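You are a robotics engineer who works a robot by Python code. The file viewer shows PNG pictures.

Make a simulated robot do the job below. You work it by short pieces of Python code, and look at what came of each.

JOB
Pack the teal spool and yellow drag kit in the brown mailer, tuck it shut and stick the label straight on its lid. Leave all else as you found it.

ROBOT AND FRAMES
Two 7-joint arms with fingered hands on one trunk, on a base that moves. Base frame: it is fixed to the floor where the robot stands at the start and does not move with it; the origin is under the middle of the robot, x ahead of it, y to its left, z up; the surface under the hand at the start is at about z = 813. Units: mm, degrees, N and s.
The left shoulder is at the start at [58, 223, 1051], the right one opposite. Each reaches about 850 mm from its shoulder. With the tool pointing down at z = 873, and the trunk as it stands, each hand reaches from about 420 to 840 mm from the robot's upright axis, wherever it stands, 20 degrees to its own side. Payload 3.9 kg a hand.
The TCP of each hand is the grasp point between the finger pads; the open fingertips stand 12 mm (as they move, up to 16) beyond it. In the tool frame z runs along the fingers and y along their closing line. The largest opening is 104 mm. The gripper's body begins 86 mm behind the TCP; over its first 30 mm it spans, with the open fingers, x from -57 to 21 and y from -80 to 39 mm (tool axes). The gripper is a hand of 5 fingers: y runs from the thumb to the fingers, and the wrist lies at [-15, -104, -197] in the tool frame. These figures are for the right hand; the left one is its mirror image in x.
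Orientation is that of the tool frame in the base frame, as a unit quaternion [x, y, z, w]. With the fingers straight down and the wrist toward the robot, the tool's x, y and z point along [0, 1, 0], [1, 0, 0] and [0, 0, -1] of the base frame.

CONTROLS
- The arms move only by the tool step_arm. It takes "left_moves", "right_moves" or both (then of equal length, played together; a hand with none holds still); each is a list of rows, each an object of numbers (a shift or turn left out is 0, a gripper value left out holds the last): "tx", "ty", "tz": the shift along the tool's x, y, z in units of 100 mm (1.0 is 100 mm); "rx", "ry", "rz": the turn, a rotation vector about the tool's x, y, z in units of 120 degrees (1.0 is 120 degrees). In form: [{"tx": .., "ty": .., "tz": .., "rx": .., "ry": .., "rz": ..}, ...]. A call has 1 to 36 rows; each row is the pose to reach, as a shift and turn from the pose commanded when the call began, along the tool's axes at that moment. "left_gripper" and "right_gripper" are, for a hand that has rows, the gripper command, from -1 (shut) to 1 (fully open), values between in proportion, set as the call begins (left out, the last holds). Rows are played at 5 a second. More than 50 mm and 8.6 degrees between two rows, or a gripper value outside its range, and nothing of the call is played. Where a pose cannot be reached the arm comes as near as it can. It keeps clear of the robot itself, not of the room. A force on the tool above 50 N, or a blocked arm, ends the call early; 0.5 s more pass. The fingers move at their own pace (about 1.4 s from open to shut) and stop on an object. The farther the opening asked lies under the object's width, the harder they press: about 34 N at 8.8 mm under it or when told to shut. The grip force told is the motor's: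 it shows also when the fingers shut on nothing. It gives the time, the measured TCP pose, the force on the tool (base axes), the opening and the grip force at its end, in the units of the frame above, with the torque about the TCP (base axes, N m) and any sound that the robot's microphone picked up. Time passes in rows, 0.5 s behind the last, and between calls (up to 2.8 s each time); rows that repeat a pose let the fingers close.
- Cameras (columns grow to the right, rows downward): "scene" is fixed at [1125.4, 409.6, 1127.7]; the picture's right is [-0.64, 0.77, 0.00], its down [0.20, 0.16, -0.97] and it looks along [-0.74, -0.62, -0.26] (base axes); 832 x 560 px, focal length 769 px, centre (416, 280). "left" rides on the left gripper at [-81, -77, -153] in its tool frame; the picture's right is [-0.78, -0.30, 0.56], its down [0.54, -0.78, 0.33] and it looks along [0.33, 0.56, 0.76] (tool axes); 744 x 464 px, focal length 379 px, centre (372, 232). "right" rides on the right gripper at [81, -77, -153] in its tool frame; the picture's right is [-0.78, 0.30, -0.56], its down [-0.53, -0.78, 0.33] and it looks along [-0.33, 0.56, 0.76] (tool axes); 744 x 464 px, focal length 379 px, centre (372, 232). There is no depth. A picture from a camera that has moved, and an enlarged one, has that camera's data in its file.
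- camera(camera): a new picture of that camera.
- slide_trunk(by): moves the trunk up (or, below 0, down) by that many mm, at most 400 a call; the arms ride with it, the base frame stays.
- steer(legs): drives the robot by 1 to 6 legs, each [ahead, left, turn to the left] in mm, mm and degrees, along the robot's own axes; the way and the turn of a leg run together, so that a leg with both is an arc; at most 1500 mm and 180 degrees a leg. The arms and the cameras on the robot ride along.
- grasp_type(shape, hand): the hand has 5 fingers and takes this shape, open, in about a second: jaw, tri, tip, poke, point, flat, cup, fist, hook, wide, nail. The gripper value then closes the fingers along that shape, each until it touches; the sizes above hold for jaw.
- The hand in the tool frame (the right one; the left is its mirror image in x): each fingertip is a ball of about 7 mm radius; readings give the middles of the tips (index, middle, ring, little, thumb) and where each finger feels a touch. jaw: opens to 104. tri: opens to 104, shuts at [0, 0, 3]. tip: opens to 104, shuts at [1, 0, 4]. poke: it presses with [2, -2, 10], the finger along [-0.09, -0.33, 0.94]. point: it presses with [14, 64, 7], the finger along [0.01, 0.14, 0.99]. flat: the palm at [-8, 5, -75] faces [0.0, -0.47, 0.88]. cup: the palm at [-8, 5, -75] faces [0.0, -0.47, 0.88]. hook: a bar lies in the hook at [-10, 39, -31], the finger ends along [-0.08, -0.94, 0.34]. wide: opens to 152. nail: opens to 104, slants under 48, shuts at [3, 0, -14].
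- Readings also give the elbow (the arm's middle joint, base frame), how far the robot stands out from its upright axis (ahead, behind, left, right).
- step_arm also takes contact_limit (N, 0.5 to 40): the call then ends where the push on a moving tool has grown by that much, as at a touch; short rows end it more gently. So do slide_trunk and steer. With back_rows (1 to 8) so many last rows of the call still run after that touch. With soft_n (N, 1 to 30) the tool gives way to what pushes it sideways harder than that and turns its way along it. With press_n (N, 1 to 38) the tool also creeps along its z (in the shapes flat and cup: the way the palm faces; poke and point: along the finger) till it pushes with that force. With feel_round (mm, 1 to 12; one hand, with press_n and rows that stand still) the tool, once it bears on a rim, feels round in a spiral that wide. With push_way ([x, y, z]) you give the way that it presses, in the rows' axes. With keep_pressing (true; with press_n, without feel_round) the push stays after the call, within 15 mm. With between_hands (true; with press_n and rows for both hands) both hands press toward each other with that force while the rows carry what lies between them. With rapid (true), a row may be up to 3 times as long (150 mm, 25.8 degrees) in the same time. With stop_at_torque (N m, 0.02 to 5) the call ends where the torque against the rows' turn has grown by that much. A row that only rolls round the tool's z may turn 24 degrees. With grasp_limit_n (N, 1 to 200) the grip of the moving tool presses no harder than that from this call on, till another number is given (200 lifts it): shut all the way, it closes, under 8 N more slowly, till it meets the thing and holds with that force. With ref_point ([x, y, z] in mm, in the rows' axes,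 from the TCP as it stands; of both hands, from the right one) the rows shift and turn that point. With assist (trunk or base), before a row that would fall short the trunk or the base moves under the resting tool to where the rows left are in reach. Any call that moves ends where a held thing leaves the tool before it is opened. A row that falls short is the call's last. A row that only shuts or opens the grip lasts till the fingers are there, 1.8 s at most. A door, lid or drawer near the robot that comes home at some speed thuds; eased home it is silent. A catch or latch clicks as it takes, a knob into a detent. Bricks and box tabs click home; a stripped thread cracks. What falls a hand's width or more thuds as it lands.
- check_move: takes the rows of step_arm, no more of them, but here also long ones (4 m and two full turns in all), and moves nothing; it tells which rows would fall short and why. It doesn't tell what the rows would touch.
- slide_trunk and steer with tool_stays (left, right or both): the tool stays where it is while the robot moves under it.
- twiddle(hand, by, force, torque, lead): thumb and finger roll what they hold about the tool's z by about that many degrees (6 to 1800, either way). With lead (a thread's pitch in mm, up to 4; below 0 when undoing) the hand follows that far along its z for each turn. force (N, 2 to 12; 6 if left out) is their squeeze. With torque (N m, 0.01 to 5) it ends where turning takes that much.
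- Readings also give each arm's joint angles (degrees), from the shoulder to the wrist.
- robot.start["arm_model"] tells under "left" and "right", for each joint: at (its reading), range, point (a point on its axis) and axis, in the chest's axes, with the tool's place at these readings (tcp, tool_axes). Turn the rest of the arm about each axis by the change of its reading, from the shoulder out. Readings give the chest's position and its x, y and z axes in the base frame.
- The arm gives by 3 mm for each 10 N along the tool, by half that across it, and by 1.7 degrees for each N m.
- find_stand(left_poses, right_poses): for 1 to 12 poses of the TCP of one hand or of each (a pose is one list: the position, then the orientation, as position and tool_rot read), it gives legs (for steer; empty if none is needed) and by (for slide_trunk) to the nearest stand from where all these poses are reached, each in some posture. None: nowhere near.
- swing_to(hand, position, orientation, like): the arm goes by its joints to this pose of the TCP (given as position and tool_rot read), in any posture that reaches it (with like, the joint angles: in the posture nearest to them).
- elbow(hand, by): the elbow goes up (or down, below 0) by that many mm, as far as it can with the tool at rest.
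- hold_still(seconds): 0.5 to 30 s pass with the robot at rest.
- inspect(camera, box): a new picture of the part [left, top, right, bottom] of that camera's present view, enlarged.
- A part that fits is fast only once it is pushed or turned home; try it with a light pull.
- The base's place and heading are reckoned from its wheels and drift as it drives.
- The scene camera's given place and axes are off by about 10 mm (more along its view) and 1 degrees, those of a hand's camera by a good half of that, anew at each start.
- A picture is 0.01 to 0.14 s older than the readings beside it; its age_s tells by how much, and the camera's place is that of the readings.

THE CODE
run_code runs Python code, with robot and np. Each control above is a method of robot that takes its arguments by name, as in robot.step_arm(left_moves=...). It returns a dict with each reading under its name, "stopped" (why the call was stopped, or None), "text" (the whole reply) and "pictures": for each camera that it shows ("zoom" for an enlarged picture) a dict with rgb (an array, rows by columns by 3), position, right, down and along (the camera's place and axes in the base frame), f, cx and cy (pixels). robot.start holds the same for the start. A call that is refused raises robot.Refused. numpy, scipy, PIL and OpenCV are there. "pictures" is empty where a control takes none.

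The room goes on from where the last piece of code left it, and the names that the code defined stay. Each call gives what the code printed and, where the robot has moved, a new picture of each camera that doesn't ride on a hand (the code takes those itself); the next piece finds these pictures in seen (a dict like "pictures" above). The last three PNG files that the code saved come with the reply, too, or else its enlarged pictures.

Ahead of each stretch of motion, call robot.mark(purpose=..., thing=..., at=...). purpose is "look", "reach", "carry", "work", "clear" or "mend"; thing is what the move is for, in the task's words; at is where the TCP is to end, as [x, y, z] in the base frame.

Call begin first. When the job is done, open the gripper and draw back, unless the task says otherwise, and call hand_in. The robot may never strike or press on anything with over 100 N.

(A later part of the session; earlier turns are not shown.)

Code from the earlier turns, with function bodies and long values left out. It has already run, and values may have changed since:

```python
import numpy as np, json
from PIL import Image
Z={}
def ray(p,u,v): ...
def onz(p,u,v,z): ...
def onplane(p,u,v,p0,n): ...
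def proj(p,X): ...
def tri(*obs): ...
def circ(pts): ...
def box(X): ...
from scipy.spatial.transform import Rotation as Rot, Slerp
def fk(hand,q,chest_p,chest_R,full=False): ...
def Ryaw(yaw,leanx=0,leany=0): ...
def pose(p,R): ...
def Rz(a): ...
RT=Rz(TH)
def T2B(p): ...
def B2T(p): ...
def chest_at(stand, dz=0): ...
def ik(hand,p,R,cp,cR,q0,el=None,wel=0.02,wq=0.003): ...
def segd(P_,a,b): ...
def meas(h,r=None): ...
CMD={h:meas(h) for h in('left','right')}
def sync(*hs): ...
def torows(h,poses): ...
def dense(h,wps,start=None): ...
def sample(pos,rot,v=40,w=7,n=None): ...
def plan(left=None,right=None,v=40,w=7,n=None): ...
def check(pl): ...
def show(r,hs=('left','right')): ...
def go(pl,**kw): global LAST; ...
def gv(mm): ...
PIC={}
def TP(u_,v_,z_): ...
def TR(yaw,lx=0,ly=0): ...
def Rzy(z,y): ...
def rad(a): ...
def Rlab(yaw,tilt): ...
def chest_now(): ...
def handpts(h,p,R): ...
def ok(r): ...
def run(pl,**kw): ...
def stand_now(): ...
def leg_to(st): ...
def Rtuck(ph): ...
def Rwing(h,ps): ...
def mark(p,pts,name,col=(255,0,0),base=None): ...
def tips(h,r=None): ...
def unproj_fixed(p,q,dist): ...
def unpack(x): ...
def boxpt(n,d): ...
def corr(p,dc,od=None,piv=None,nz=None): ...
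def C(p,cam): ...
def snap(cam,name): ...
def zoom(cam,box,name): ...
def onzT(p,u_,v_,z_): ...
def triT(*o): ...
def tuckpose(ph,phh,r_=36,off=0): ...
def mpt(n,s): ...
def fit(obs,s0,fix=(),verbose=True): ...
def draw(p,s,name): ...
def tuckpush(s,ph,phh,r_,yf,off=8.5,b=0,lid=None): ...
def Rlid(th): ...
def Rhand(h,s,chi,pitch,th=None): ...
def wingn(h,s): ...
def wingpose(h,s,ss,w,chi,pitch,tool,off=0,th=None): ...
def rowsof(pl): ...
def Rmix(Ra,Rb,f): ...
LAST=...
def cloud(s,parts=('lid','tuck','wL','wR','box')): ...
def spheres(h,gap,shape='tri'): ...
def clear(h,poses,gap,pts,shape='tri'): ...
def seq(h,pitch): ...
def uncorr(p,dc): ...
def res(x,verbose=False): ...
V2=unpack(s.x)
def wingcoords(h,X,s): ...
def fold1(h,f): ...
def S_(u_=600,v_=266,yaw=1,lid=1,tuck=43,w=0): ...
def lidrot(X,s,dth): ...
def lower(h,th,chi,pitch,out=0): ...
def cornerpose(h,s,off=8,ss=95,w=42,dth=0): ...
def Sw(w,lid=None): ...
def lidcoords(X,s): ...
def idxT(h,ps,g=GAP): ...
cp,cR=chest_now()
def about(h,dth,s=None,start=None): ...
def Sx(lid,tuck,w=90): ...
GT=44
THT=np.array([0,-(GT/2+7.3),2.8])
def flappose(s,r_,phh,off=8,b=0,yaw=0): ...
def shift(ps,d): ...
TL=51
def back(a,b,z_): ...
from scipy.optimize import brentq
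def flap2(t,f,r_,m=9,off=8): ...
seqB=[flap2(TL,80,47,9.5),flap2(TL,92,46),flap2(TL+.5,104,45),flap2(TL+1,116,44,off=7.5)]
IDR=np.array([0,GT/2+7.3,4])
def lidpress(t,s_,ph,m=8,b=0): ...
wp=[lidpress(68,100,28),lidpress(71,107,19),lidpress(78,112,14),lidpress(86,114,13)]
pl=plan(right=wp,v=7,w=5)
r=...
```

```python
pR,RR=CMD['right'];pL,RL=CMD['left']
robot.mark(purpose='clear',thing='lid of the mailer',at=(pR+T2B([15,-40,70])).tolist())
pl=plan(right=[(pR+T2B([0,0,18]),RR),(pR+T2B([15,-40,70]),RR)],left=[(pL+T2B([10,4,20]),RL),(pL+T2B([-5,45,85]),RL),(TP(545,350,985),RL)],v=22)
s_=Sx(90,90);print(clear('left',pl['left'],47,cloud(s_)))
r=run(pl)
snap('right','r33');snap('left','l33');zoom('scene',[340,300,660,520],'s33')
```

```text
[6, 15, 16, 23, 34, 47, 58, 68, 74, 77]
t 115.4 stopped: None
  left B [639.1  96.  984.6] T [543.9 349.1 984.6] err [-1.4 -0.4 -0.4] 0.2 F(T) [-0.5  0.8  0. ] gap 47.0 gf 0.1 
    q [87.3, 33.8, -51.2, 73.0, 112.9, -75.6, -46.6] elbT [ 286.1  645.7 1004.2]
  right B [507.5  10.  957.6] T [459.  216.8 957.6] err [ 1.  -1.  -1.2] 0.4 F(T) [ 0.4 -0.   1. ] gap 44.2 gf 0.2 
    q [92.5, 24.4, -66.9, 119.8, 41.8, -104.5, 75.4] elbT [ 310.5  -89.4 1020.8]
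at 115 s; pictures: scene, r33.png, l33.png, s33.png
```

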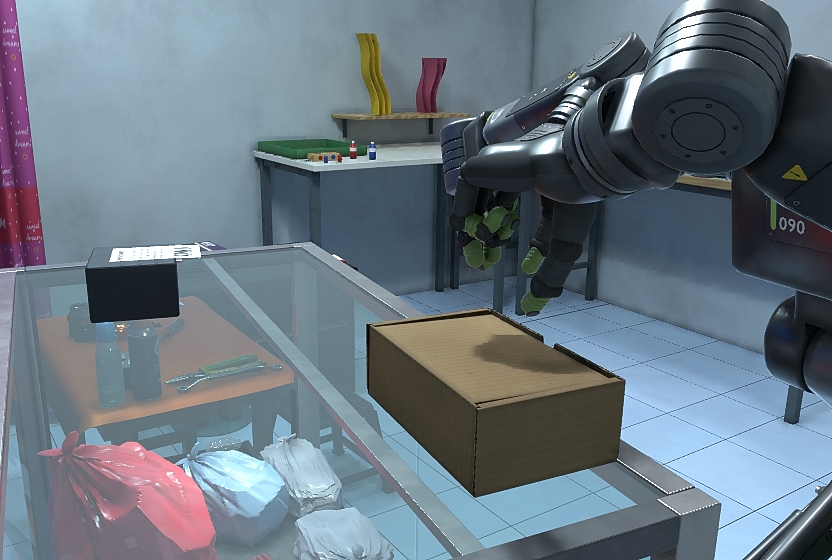

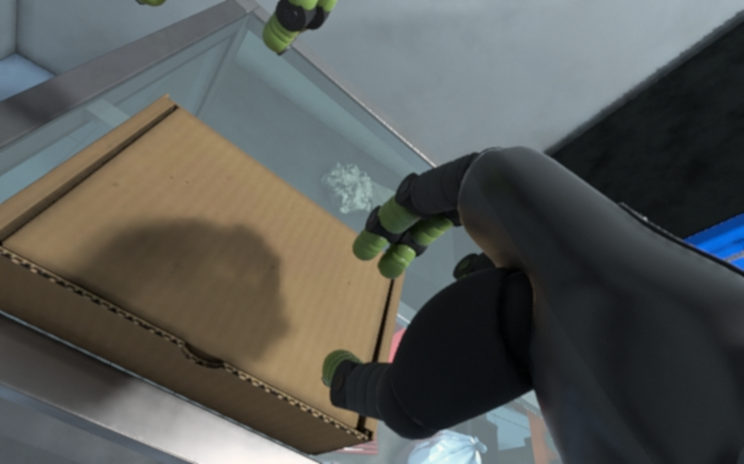

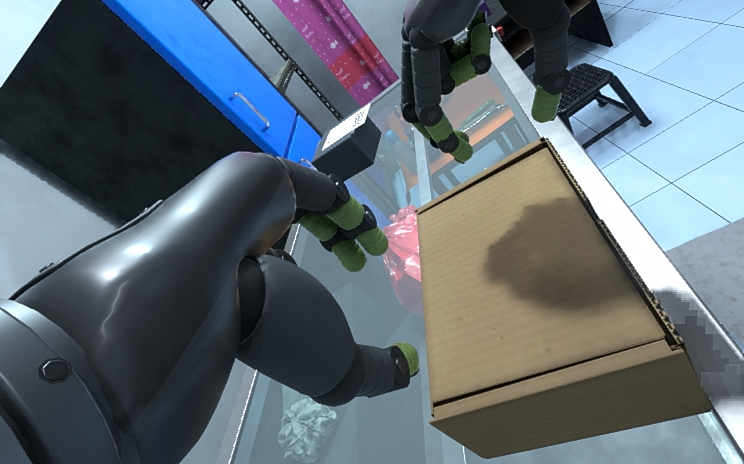

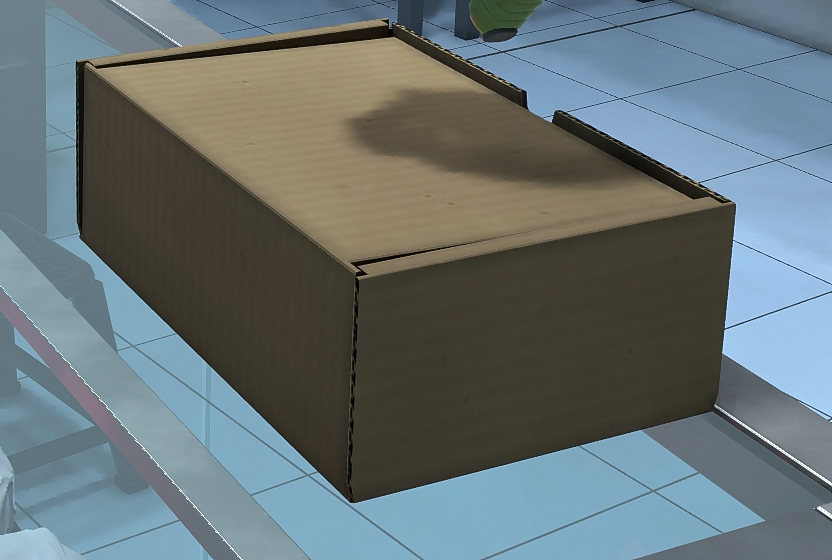

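```python
s33=Z['s33']
ST=fit([(s33,dict(BLb=(351,502),FLb=(717,410),FLt=(736,203),BLt=(358,279),BRb=(80,237),BRt=(76,62),FRt=(387,18),lidR=(396,38))),(PIC['l33'],dict(FRt=(546,137),BRt=(418,211),BLt=(432,423),BLb=(487,459),FLb=(711,411),FLt=(685,350))),(PIC['r33'],dict(BLt=(166,94),FRt=(373,434)))],[580,262,4,92,90,90,90],fix=(4,5,6))
for n,q21,q22 in[('LA',(458,65),(520,33)),('LB',(497,33),None),('LC',(573,35),(651,7)),('LD',(533,72),(600,44))]:
    print(n,B2T(V2[n]),onzT(PIC['r21'],*q21,888.5),onzT(PIC['r22'],*q22,888.5) if q22 else '')
LAB=(B2T(V2['LC'])+B2T(V2['LD']))/2;LY=-8.8;LD_=np.array([np.cos(rad(LY)),np.sin(rad(LY)),0]);TILT=28
RLab=Rlab(LY,TILT)
def labpose(d,dz=0,lat=0): return T2B(LAB+LD_*d+np.array([-LD_[1],LD_[0],0])*lat+[0,0,dz]-RLab@[0,0,3.5]),RT@RLab
R0=CMD['right'][1]
wp=[(TP(490,60,975),Rmix(R0,RT@RLab,0.35)),(TP(560,-150,935),Rmix(R0,RT@RLab,0.85)),labpose(-32,4)]
pl=plan(right=wp,v=38);print(robot.check_move(right_moves=torows('right',pl['right']+[labpose(11)]))['text'].split('\nright fingertips')[0])
q=np.array(LAST['right_joint angles'],float)
for p,R in pl['right'][1::2]+[labpose(11)]:
    q,e,er,pts=ik('right',p,R,cp,cR,q,wq=0.05);print(round(e),q.round().astype(int).tolist(),B2T(pts[3]).round(),B2T(pts[5]).round())
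```

```text
state [574.5 260.   -0.2  91.5  90.   90.   90. ] rms 1.3 max 3.0
LA [ 783.7 -213.3  889. ] [ 784.7 -212.9  888.5] [ 787.3 -214.4  888.5]
LB [ 772.5 -288.4  889.1] [ 771.5 -289.6  888.5] 
LC [ 659.8 -271.1  888.4] [ 661.6 -268.7  888.5] [ 662.  -269.9  888.5]
LD [ 671.2 -195.9  888.3] [ 671.6 -194.6  888.5] [ 672.9 -195.7  888.5]
every row is in reach
0 [92, 33, -66, 125, 39, -102, 73] [ 292. -133. 1018.] [ 305.  151. 1122.]
0 [89, 47, -65, 131, 33, -92, 70] [ 242. -197. 1012.] [ 300.   85. 1106.]
0 [83, 61, -64, 132, 24, -78, 70] [ 178. -246. 1008.] [ 302.   21. 1078.]
0 [76, 72, -66, 129, 11, -61, 76] [ 119. -274. 1009.] [ 310.  -41. 1037.]
0 [68, 78, -66, 121, -9, -47, 92] [  85. -285. 1011.] [ 325. -101.  990.]
0 [62, 78, -65, 107, -30, -39, 111] [  82. -284. 1002.] [ 352. -159.  946.]
0 [59, 70, -63, 90, -50, -33, 128] [ 111. -270.  972.] [ 398. -201.  903.]
0 [63, 61, -63, 73, -61, -27, 136] [ 155. -245.  950.] [ 450. -215.  890.]
at 115 s; pictures: scene
```

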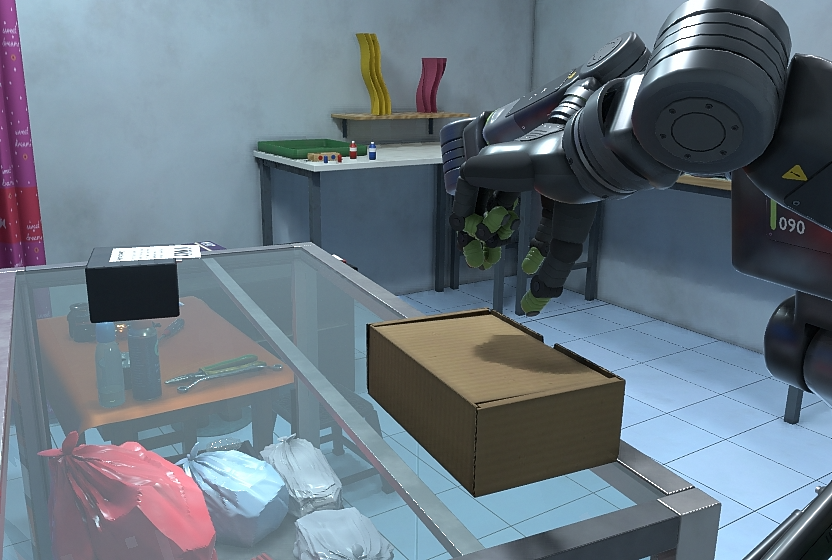

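```python
LAB=LAB+[1,1,0]
wp=[(TP(490,60,975),Rmix(R0,RT@RLab,0.35)),(TP(560,-150,935),Rmix(R0,RT@RLab,0.85)),labpose(-26,3)]
robot.mark(purpose='reach',thing='label',at=labpose(11)[0].tolist())
r=run(plan(right=wp,v=38),right_gripper=gv(30));print(r['right_fingertips'])
snap('right','r34');z=zoom('scene',[110,190,300,330],'s34');mark(z,tips('right')+[V2[k] for k in('LA','LB','LC','LD')],'s34')
z=zoom('right',[230,170,530,420],'r34z');mark(z,tips('right')+[V2[k] for k in('LA','LB','LC','LD')],'r34z')
```

```text
t 119.7 stopped: None
  right B [ 492.2 -467.9  893.5] T [ 640.6 -225.6  893.5] err [3.6 1.1 0.5] 0.4 F(T) [ 0.1  0.2 -0.5] gap 30.7 gf 0.1 
    q [56.6, 66.3, -58.4, 84.5, -54.4, -30.6, 129.5] elbT [ 122.2 -263.9  959. ]
[[9.5, 20.6, 4.4], [-8.5, 21.9, 4.1], [-25.1, -7.1, -55.2], [-37.6, -8.4, -62.1], [0.0, -22.4, 3.0]]
at 120 s; pictures: scene, r34.png, s34.png, r34z.png
```

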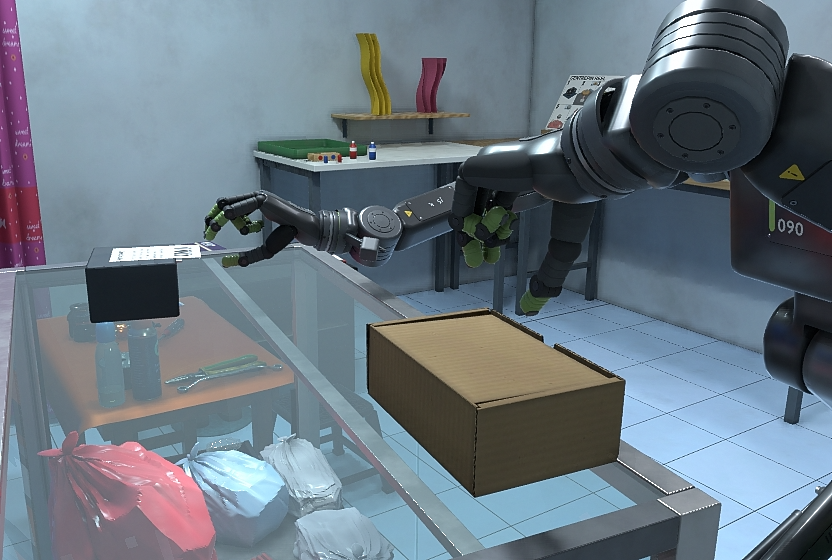

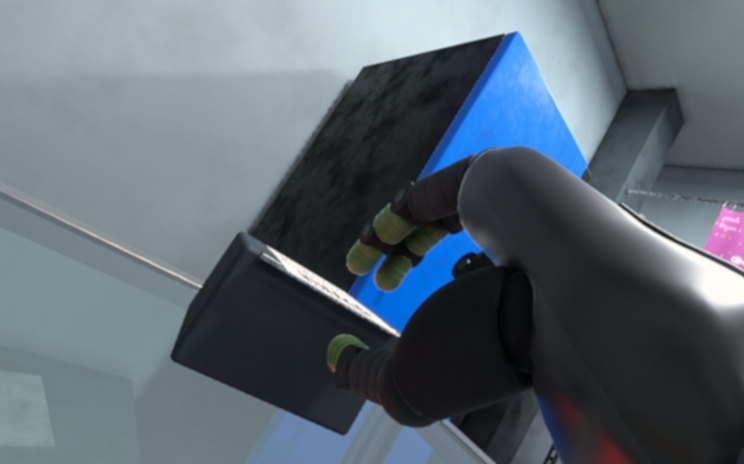

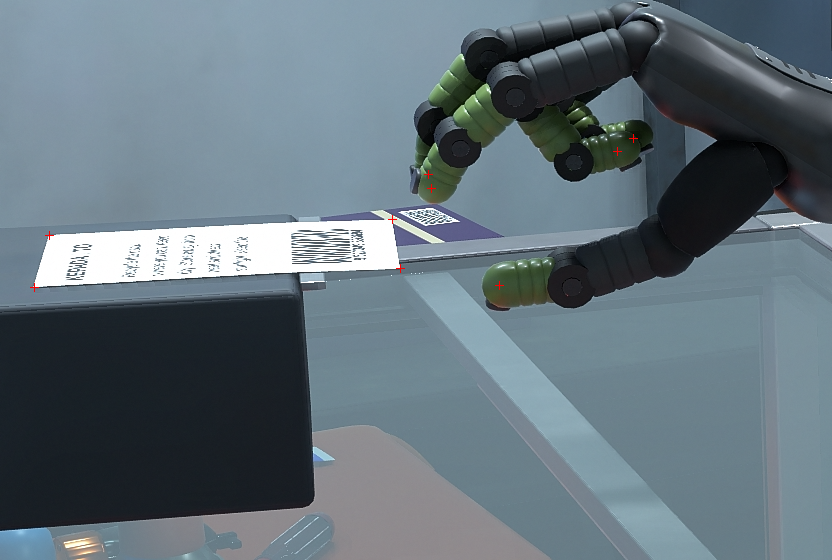

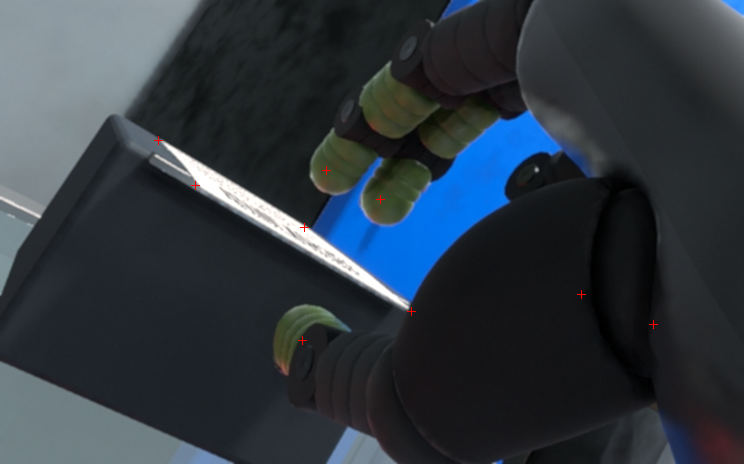

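```python
CMD['right']=((CMD['right'][0]+4*meas('right')[0])/5,CMD['right'][1])
r=run(plan(right=[labpose(-5,0.5),labpose(12,0)],v=14))
r=go({'right':[CMD['right']]},right_gripper=-1,grasp_limit_n=15);print(r['right_fingertips'])
snap('right','r35');zoom('scene',[70,190,300,330],'s35');zoom('right',[200,130,530,420],'r35z')
```

```text
t 120.9 stopped: None
  right B [ 521.1 -491.3  890.2] T [ 676.5 -235.1  890.2] err [ 0.6 -1.7  0.2] 0.4 F(T) [ 0.8  0.4 -0.3] gap 30.7 gf 0.1 
    q [59.4, 59.6, -56.6, 73.7, -61.1, -25.0, 133.4] elbT [ 153.2 -243.7  937.6]
t 122.7 stopped: None
  right B [ 521.  -492.   893.7] T [ 676.7 -235.8  893.7] err [ 0.5 -2.4  3.7] 0.7 F(T) [ 1.2 -0.5  6. ] gap 0.0 gf 14.9 
    q [59.5, 59.6, -56.5, 73.7, -61.3, -25.2, 133.5] elbT [ 152.  -243.4  939.2]
  > left_mean force: [-0.11, -0.02, -0.04]
  > right_mean force: [-0.02, -0.02, 0.98]
  > right_touch: [[7.6, -1.2, 5.7], [-5.3, 1.1, 9.4], -, -, [0.4, -6.8, -2.7]]
[[8.2, 1.8, 4.7], [-8.2, 3.8, 2.8], [-25.4, -7.5, -58.5], [-35.6, -8.4, -64.1], [0.2, -10.1, 2.1]]
at 123 s; pictures: scene, r35.png, s35.png, r35z.png
```

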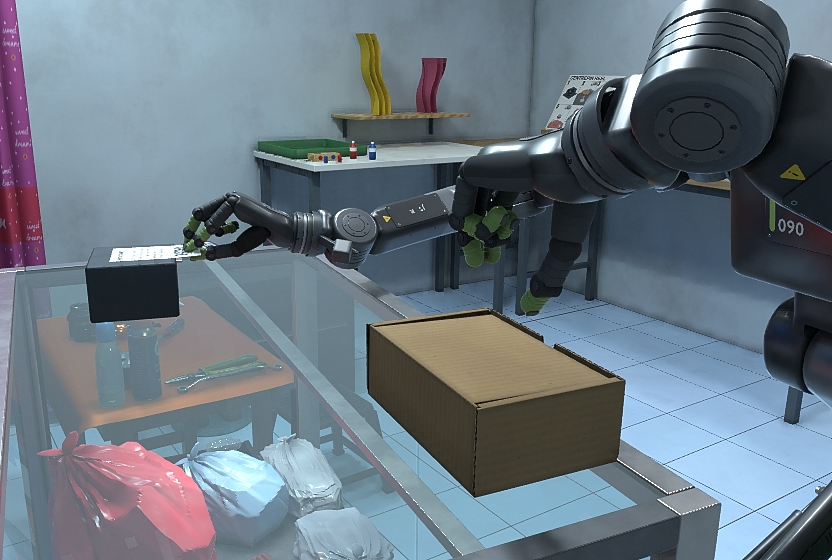

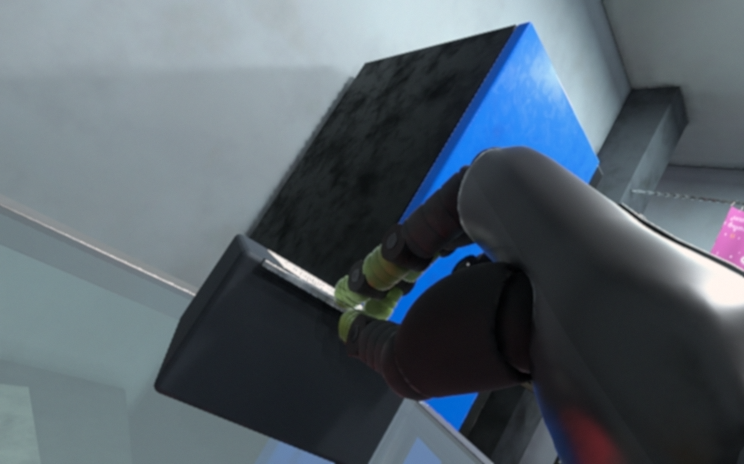

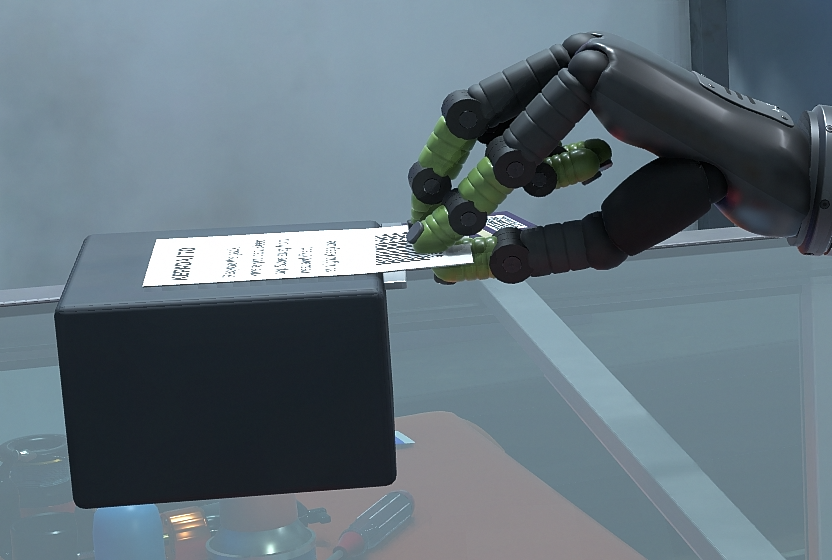

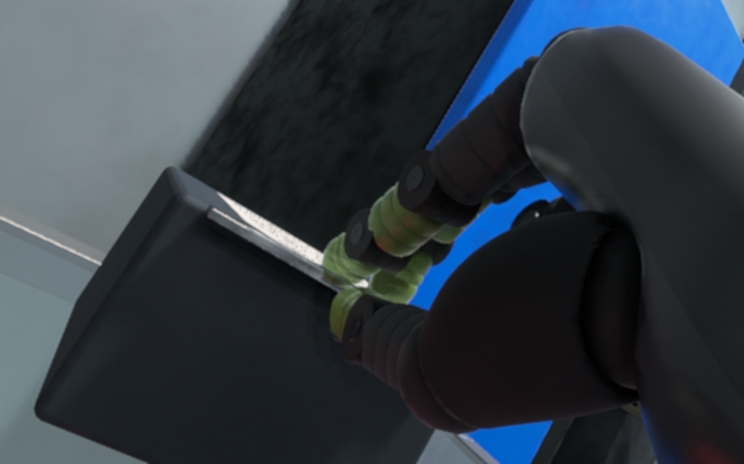

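```python
robot.mark(purpose='carry',thing='label',at=labpose(-18,24)[0].tolist())
r=run(plan(right=[labpose(8,6),labpose(-4,14),labpose(-18,24)],v=5),contact_limit=14);print(r['right_fingertips'])
snap('right','r36');zoom('scene',[70,190,300,330],'s36');zoom('right',[170,130,530,420],'r36z')
```

```text
t 125.1 stopped: None
  right B [ 496.6 -474.8  913.8] T [ 647.4 -230.1  913.8] err [ 1.3 -1.5 -0.2] 0.4 F(T) [-0.1 -0.7 -0.4] gap 0.0 gf 14.6 
    q [59.8, 66.6, -59.3, 83.9, -51.2, -28.7, 127.1] elbT [ 124.  -263.   962.5]
  > right_touch: [[7.4, -5.1, 2.8], [-9.1, -2.0, 3.4], -, -, [-0.3, -3.7, 2.3]]
[[7.7, -0.3, 3.0], [-7.3, 3.0, 3.4], [-25.5, -5.0, -65.7], [-37.4, -5.5, -71.0], [-0.8, -7.8, 1.8]]
at 125 s; pictures: scene, r36.png, s36.png, r36z.png
```

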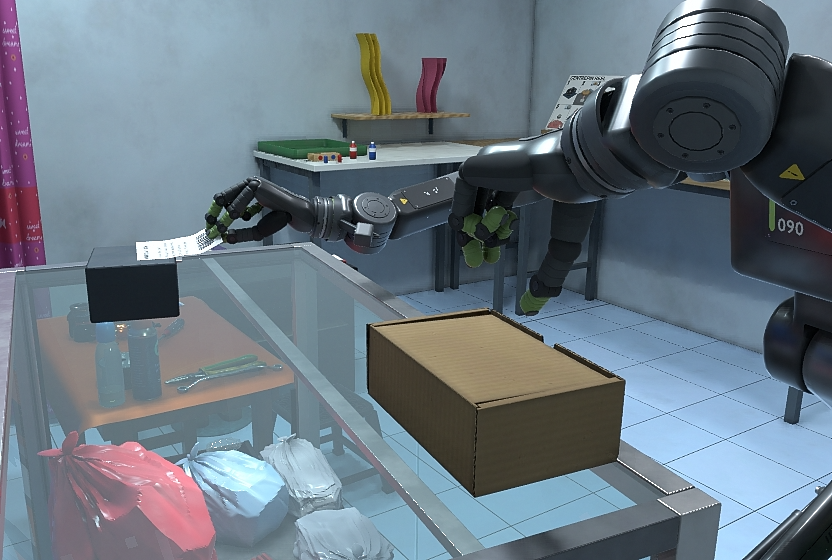

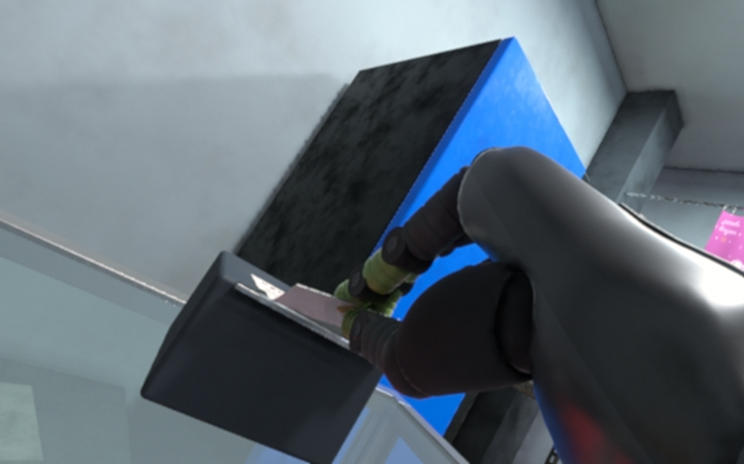

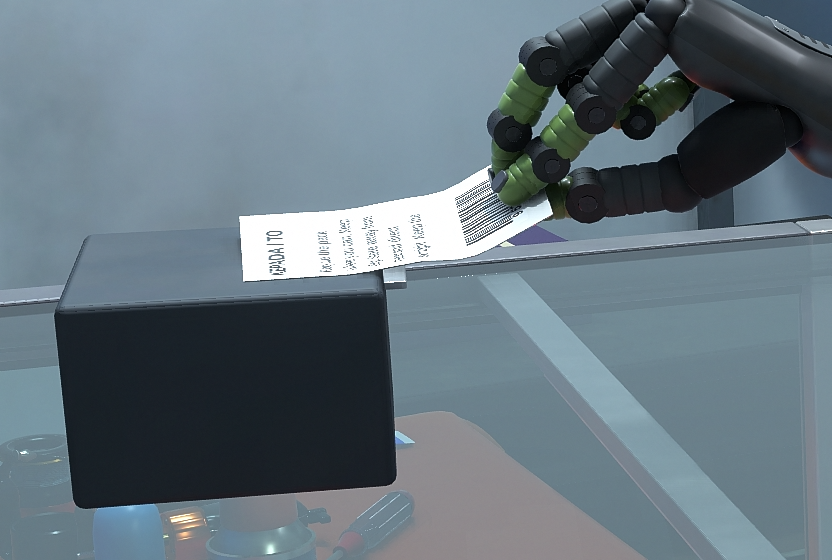

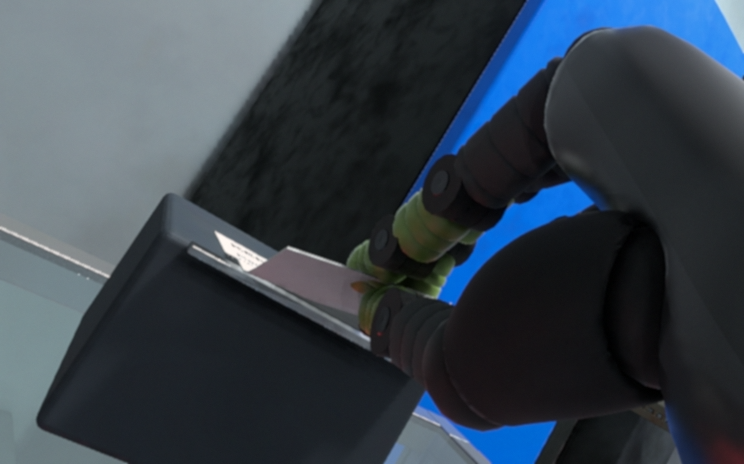

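```python
def RL_(yaw,tilt=28,roll=0): return RT@Rlab(yaw,tilt)@Rot.from_euler('z',roll,degrees=True).as_matrix()
wp=[(TP(625,-222,950),RL_(-6)),(TP(575,-150,1000),RL_(20)),(TP(525,-20,1005),RL_(60)),(TP(507,90,1000),RL_(90))]
pl=plan(right=wp,v=26,w=6)
later=[(TP(507,200,960),RL_(90)),(TP(507,215,915),RL_(90)),(TP(507,150,915),RL_(90))]
print(len(pl['right']),robot.check_move(right_moves=torows('right',pl['right']+later))['text'].split('\nright fingertips')[0])
q=np.array(LAST['right_joint angles'],float)
for p,R in pl['right'][1::2]+later:
    q,e,er,pts=ik('right',p,R,cp,cR,q,wq=0.05);print(round(e),q.round().astype(int).tolist(),B2T(pts[3]).round(),B2T(pts[5]).round())
```

```text
20 every row is in reach
0 [62, 71, -60, 89, -46, -27, 124] [ 111. -272.  982.] [ 405. -213.  944.]
0 [60, 77, -56, 95, -53, -18, 134] [  86. -283. 1000.] [ 382. -223.  978.]
0 [33, 69, -15, 96, -52, 4, 124] [  75. -271.  944.] [ 371. -236.  996.]
0 [31, 64, -7, 95, -47, 20, 117] [  81. -260.  919.] [ 372. -242. 1002.]
0 [34, 60, -6, 92, -44, 32, 114] [  96. -251.  907.] [ 383. -242. 1004.]
0 [40, 57, -9, 89, -41, 44, 112] [ 116. -240.  901.] [ 401. -236. 1005.]
0 [46, 53, -13, 86, -40, 55, 112] [ 142. -227.  897.] [ 425. -221. 1005.]
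0 [52, 48, -17, 81, -39, 64, 112] [ 174. -207.  896.] [ 457. -197. 1005.]
0 [59, 41, -22, 75, -39, 74, 111] [ 211. -178.  898.] [ 495. -162. 1002.]
0 [63, 36, -25, 70, -39, 80, 111] [ 236. -155.  902.] [ 522. -133. 1000.]
0 [59, 27, -31, 76, -45, 68, 108] [ 246. -110.  870.] [522. -23. 960.]
0 [56, 25, -32, 73, -46, 69, 103] [239. -97. 852.] [522.  -8. 915.]
0 [56, 30, -28, 70, -42, 76, 102] [ 228. -124.  860.] [522. -73. 915.]
at 125 s; pictures: scene
```

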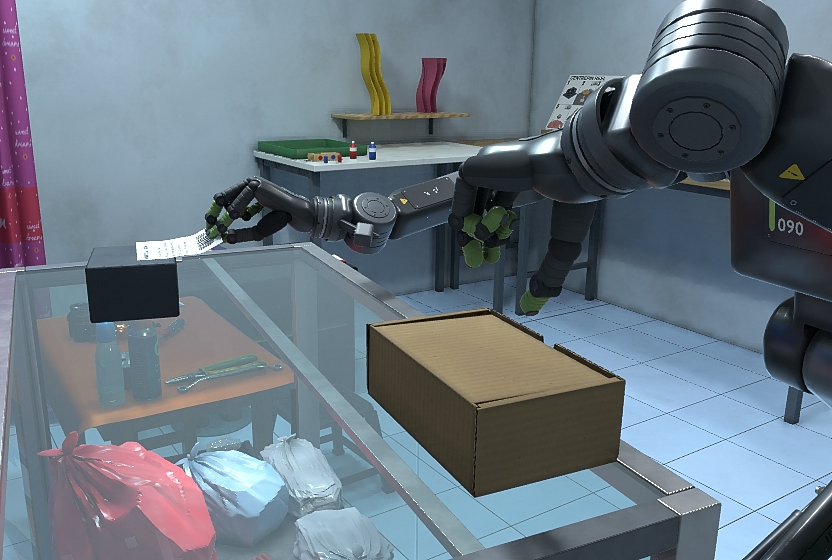

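```python
robot.mark(purpose='carry',thing='label',at=TP(507,215,918).tolist())
r=run(pl);print(r['right_fingertips'])
snap('right','r37');snap('left','l37');zoom('scene',[330,180,560,370],'s37');zoom('right',[120,160,520,464],'r37z');zoom('left',[330,0,620,200],'l37z')
```

```text
t 130.8 stopped: None
  right B [ 498.8 -128.2  998.9] T [507.6  87.1 998.9] err [-0.6 -2.9 -1.1] 0.4 F(T) [ 0.6  0.4 -0.1] gap 0.0 gf 14.9 
    q [62.8, 36.2, -25.0, 70.2, -38.7, 80.2, 110.6] elbT [ 233.6 -155.5  899.6]
  > right_touch: [[7.7, -3.2, 1.6], [-8.1, -1.3, 2.1], -, -, [0.3, -3.0, 2.0]]
[[7.7, 1.3, 3.7], [-7.3, 3.0, 3.4], [-25.5, -5.0, -65.7], [-37.4, -5.5, -71.0], [0.2, -6.6, 1.5]]
at 131 s; pictures: scene, s37.png, r37z.png, l37z.png
```

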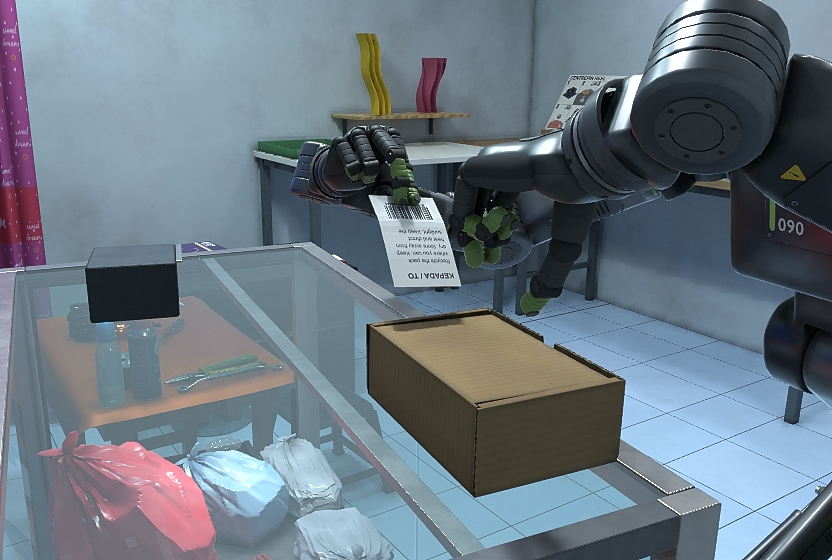

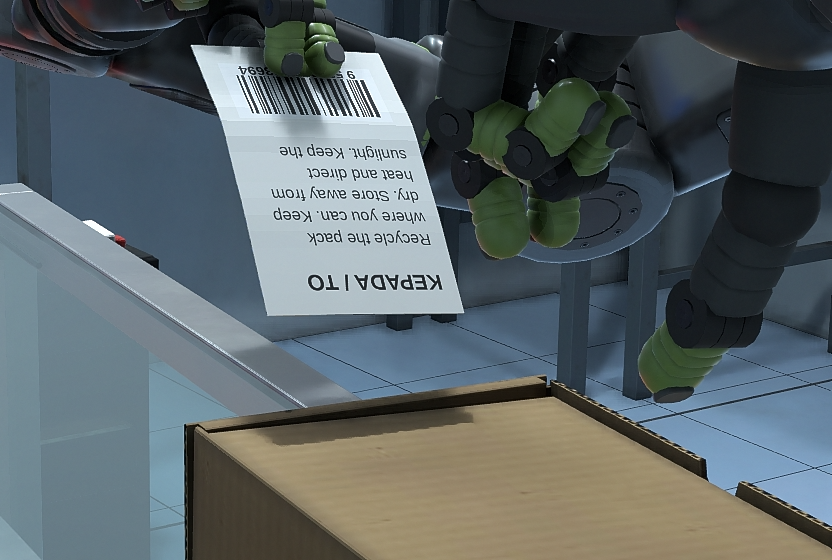

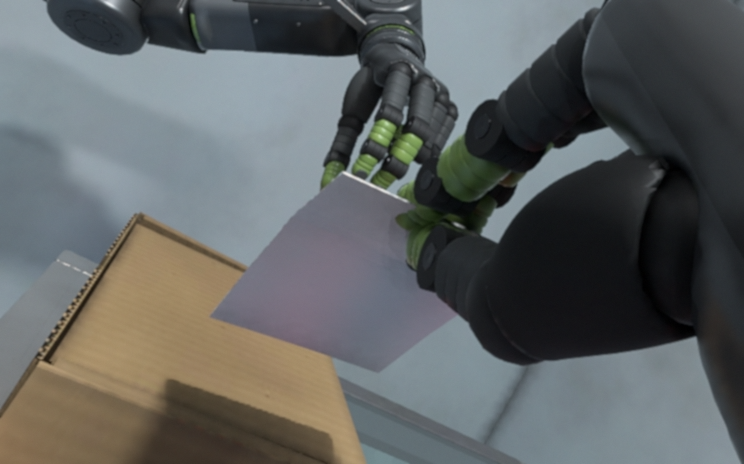

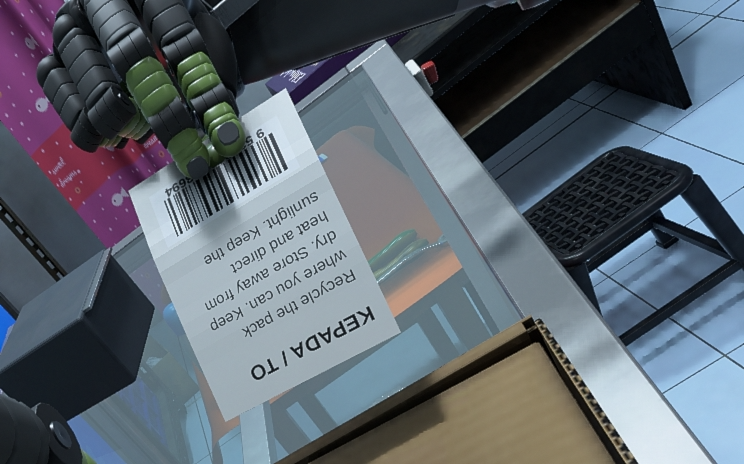

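```python
a,b,c=Z['s37'],Z['r37z'],Z['l37z']
LP={}
for n,o in dict(A=[(a,464,313),(b,210,317),(c,400,333)],B=[(a,267,316),(b,378,372),(c,225,421)],Cn=[(a,191,45),(c,128,190)],Dn=[(a,376,53),(b,343,171),(c,287,88)]).items():
    X,e=triT(*o);LP[n]=X;p,R=meas('right');print(n,X,e,'tool',R.T@(T2B(X)-p))
for n,(i,j) in dict(far=('A','B'),near=('Dn','Cn'),sideA=('Dn','A'),sideB=('Cn','B')).items():
    d=LP[j]-LP[i];print(n,d,np.linalg.norm(d).round(1),'yaw',np.degrees(np.arctan2(d[1],d[0])).round(1),'slope',np.degrees(np.arcsin(d[2]/np.linalg.norm(d))).round(1))
# lid corners from the scene and the left camera
print(mpt('lidL',ST),mpt('lidR',ST),mpt(('lid',0,96),ST))
```

```text
A [476.8 163.1 918.9] [0.5, 0.5, 0.4] tool [ 30.6 -35.2 104.6]
B [551.9 164.  926.9] [0.2, 0.2, 0.1] tool [-44.5 -28.  101.5]
Cn [ 545.    82.1 1004.9] [0.0, 0.0] tool [-37.4   2.8  -7.4]
Dn [469.2  78.6 996.5] [0.5, 0.3, 0.7] tool [38.4 -5.9 -6.3]
far [75.1  1.   8. ] 75.5 yaw 0.8 slope 6.1
near [75.8  3.5  8.4] 76.3 yaw 2.7 slope 6.3
sideA [  7.6  84.5 -77.6] 115.0 yaw 84.9 slope -42.4
sideB [  6.9  82.  -78. ] 113.4 yaw 85.2 slope -43.5
[439.3 356.3 884. ] [438.8 164.3 884. ] [573.2 356.  887.5]
at 131 s; pictures: none, as the robot has not moved
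```

```python
def align(wv,target):
    a=wv/np.linalg.norm(wv);b=target/np.linalg.norm(target);ax=np.cross(a,b);return Rot.from_rotvec(ax/np.linalg.norm(ax)*np.arcsin(np.linalg.norm(ax))).as_matrix()
lidu=mpt(('lid',0,0),ST)-mpt(('lid',134,0),ST)
Q=align((LP['B']-LP['A']+LP['Cn']-LP['Dn'])/2,lidu)
pm,Rm=meas('right');Pin=B2T(pm+Rm@[0,-2,3]);far=Q@((LP['A']+LP['B'])/2-Pin);print('far from pinch',far)
Rst=RT@Q@RT.T@CMD['right'][1];LC_=mpt(('lid',67,0),ST);print(LC_)
CMD['right']=((CMD['right'][0]+3*pm)/4,CMD['right'][1])
def stick(h_,ext,du=0): return T2B([LC_[0]-far[0]+du,LC_[1]+57-ext,LC_[2]+h_])-Rst@[0,-2,3],Rst
RLp=TR(-90,0,0)
def lp(v_,z_,u_=None): return TP(LC_[0] if u_ is None else u_,v_,z_),RLp
pl=plan(right=[(stick(105,130)[0],Rst),stick(-far[2]+12,far[1])],left=[(TP(520,352,965),Rmix(CMD['left'][1],RLp,.6)),lp(345,935)],v=22,w=5)
def hh(pr,pl_,gr,gl):
    SR=spheres('right',gr);SL=spheres('left',gl);XR=pr[0]+SR[:,:3]@pr[1].T;XL=pl_[0]+SL[:,:3]@pl_[1].T
    return int((np.linalg.norm(XL[:,None]-XR[None],axis=2)-SL[:,3:]-SR[:,3]).min())
print([hh(a,b,0,g) for a,b,g in zip(pl['right'],pl['left'],np.linspace(47,0,len(pl['left'])))],hh(stick(25,97),lp(303,897),12,0),clear('right',[stick(25,97)],12,cloud(Sx(91.5,90))))
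print(robot.check_move(**rowsof({'right':pl['right']+[stick(25,97),stick(25,97)],'left':pl['left']+[lp(345,935),lp(303,897)]}))['text'].split('\nleft fingertips')[0])
```

```text
far from pinch [  3.2  74.7 -73.2]
[506.  260.1 885.8]
[197, 178, 157, 135, 113, 90, 68, 48, 41] 20 [9]
every row is in reach
at 131 s; pictures: scene
```

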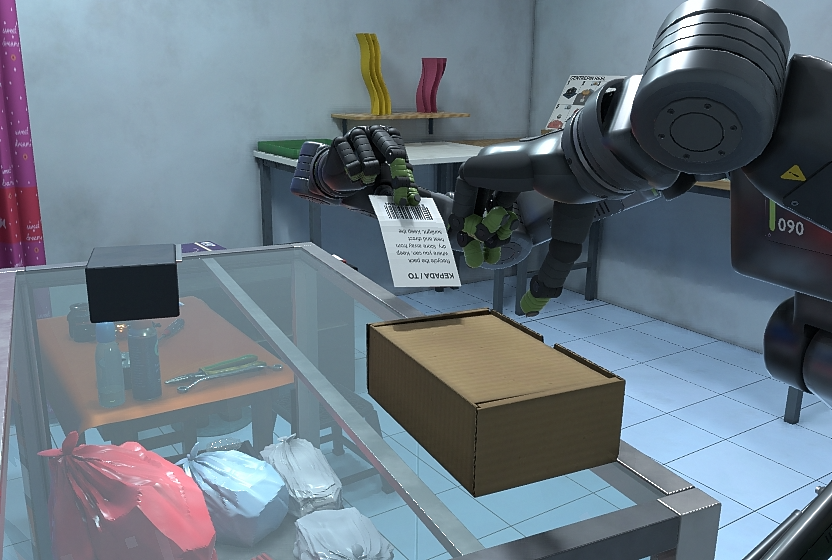

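```python
r=run(pl,left_gripper=-1)
snap('right','r38');snap('left','l38');zoom('scene',[350,200,640,420],'s38');zoom('right',[120,160,520,464],'r38z');zoom('left',[300,60,680,330],'l38z')
```

```text
t 133.1 stopped: None
  left B [602.6 107.6 934.4] T [505.8 344.7 934.4] err [-0.3 -0.2 -0.6] 0.2 F(T) [ 0.3 -0.6  0.4] gap 0.2 gf 16.2 
    q [92.7, 31.0, -62.0, 78.3, 104.3, -85.2, -42.0] elbT [ 301.6  631.1 1022.8]
  right B [556.8  16.3 975.8] T [501.4 242.7 975.8] err [-0.7  2.4  1.7] 0.2 F(T) [0.1 0.1 0.1] gap 0.0 gf 15.9 
    q [59.8, 25.7, -33.8, 81.8, -47.6, 58.5, 116.3] elbT [ 250.1 -100.4  865.3]
  > right_touch: [[8.5, -3.4, 1.8], [-8.1, -0.7, 2.5], -, -, [0.2, -2.1, 1.7]]
at 133 s; pictures: scene, s38.png, r38z.png, l38z.png
```

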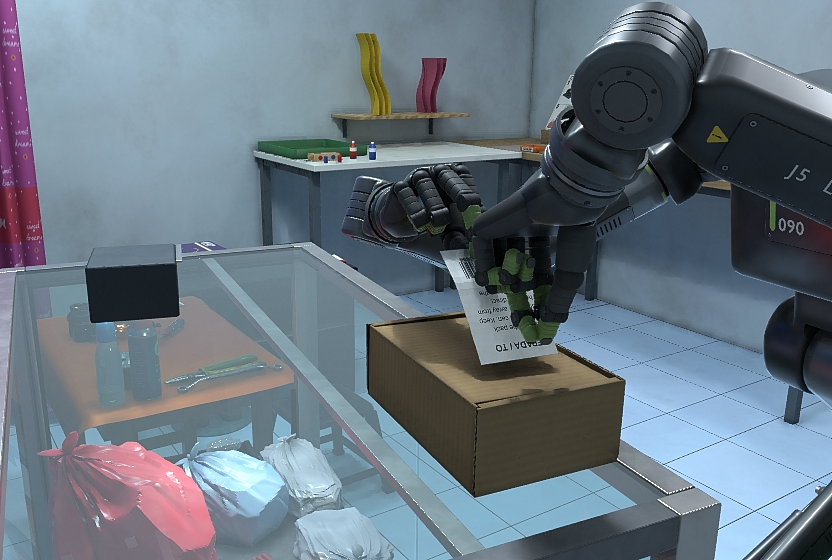

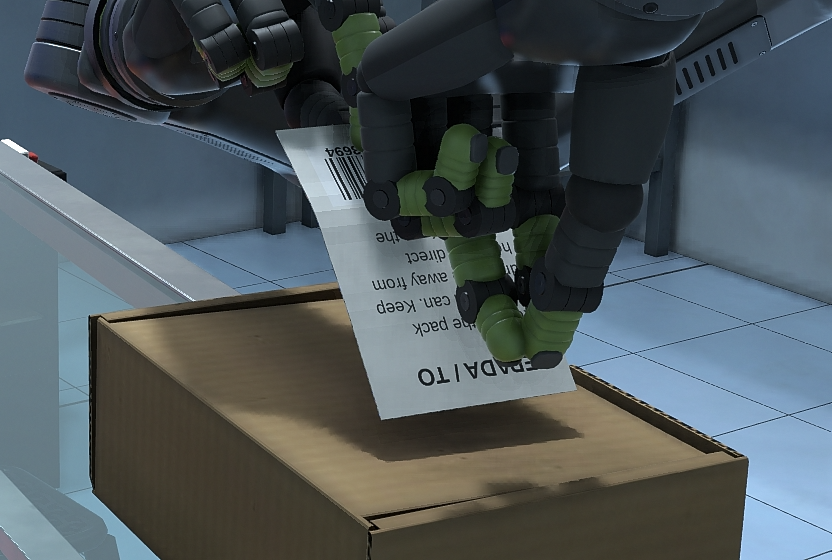

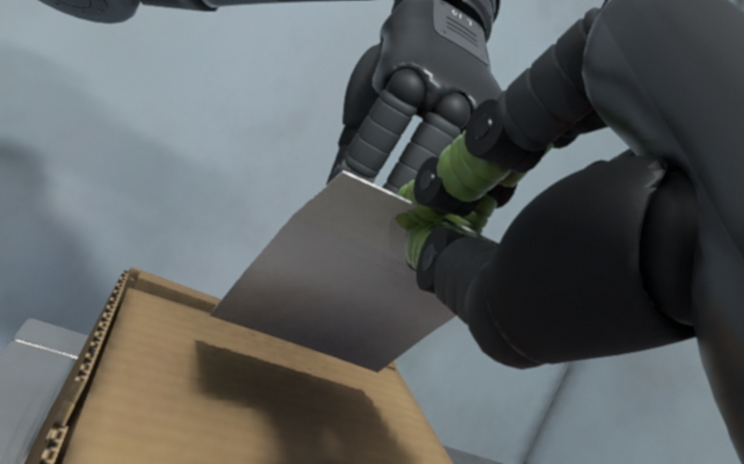

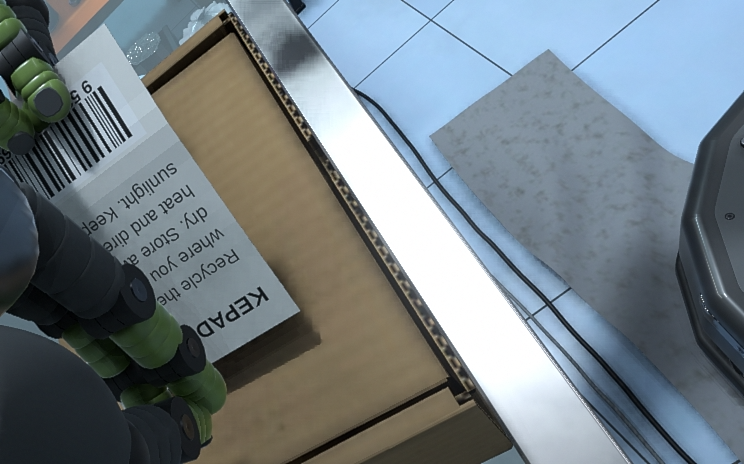

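```python
a,b,c=Z['s38'],Z['r38z'],Z['l38z']
LP={}
for n,o in dict(A=[(a,577,390),(b,211,315),(c,300,310)],B=[(a,382,419),(b,377,372)],Dn=[(b,343,171),(c,105,24)]).items():
    X,e=triT(*o);LP[n]=X;print(n,X,e)
d=LP['B']-LP['A'];print('far yaw',np.degrees(np.arctan2(d[1],d[0])),d);d=LP['A']-LP['Dn'];print('side yaw',np.degrees(np.arctan2(d[1],d[0])))
e=onzT(c,448,380,885)-onzT(c,233,33,885);print('lid front edge yaw',np.degrees(np.arctan2(e[1],e[0])),onzT(c,448,380,885),onzT(c,233,33,885))
```

```text
A [467.2 319.4 898.5] [0.7, 1.1, 1.7]
B [542.8 316.9 899.9] [0.0, 0.0]
Dn [464.3 237.9 975.6] [1.2, 1.2]
far yaw -1.9065221088458706 [75.5 -2.5  1.4]
side yaw 87.96188930251914
lid front edge yaw 89.68341633622438 [438.1 360.2 885. ] [437.1 167.2 885. ]
at 133 s; pictures: none, as the robot has not moved
```

```python
Rst=RT@Rz(rad(1.7))@RT.T@Rst
def stick(h_,ext): return T2B([506.0-0.3,LC_[1]+56-ext,LC_[2]+h_-1.5])-Rst@[0,-2,3],Rst
wp=[stick(76,75),stick(62,82),stick(50,88),stick(37,94),stick(26,97.5)]
robot.mark(purpose='carry',thing='label',at=wp[-1][0].tolist())
r=run(plan(right=wp,v=8))
snap('right','r39');snap('left','l39');zoom('scene',[350,230,640,450],'s39');zoom('right',[120,160,520,464],'r39z');zoom('left',[300,60,680,330],'l39z')
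```

```text
t 135.8 stopped: None
  right B [550.2  -8.3 913.5] T [505.4 217.5 913.5] err [-0.2  0.8  0.1] 0.2 F(T) [0.5 1.2 0.6] gap 0.0 gf 15.4 
    q [55.1, 24.8, -31.6, 74.1, -46.0, 67.2, 107.1] elbT [234.9 -97.2 850.5]
  > right_touch: [[8.5, -3.0, 3.5], [-10.0, -1.1, 1.3], -, -, [-0.1, -2.0, 1.6]]
at 136 s; pictures: scene, s39.png, r39z.png, l39z.png
```

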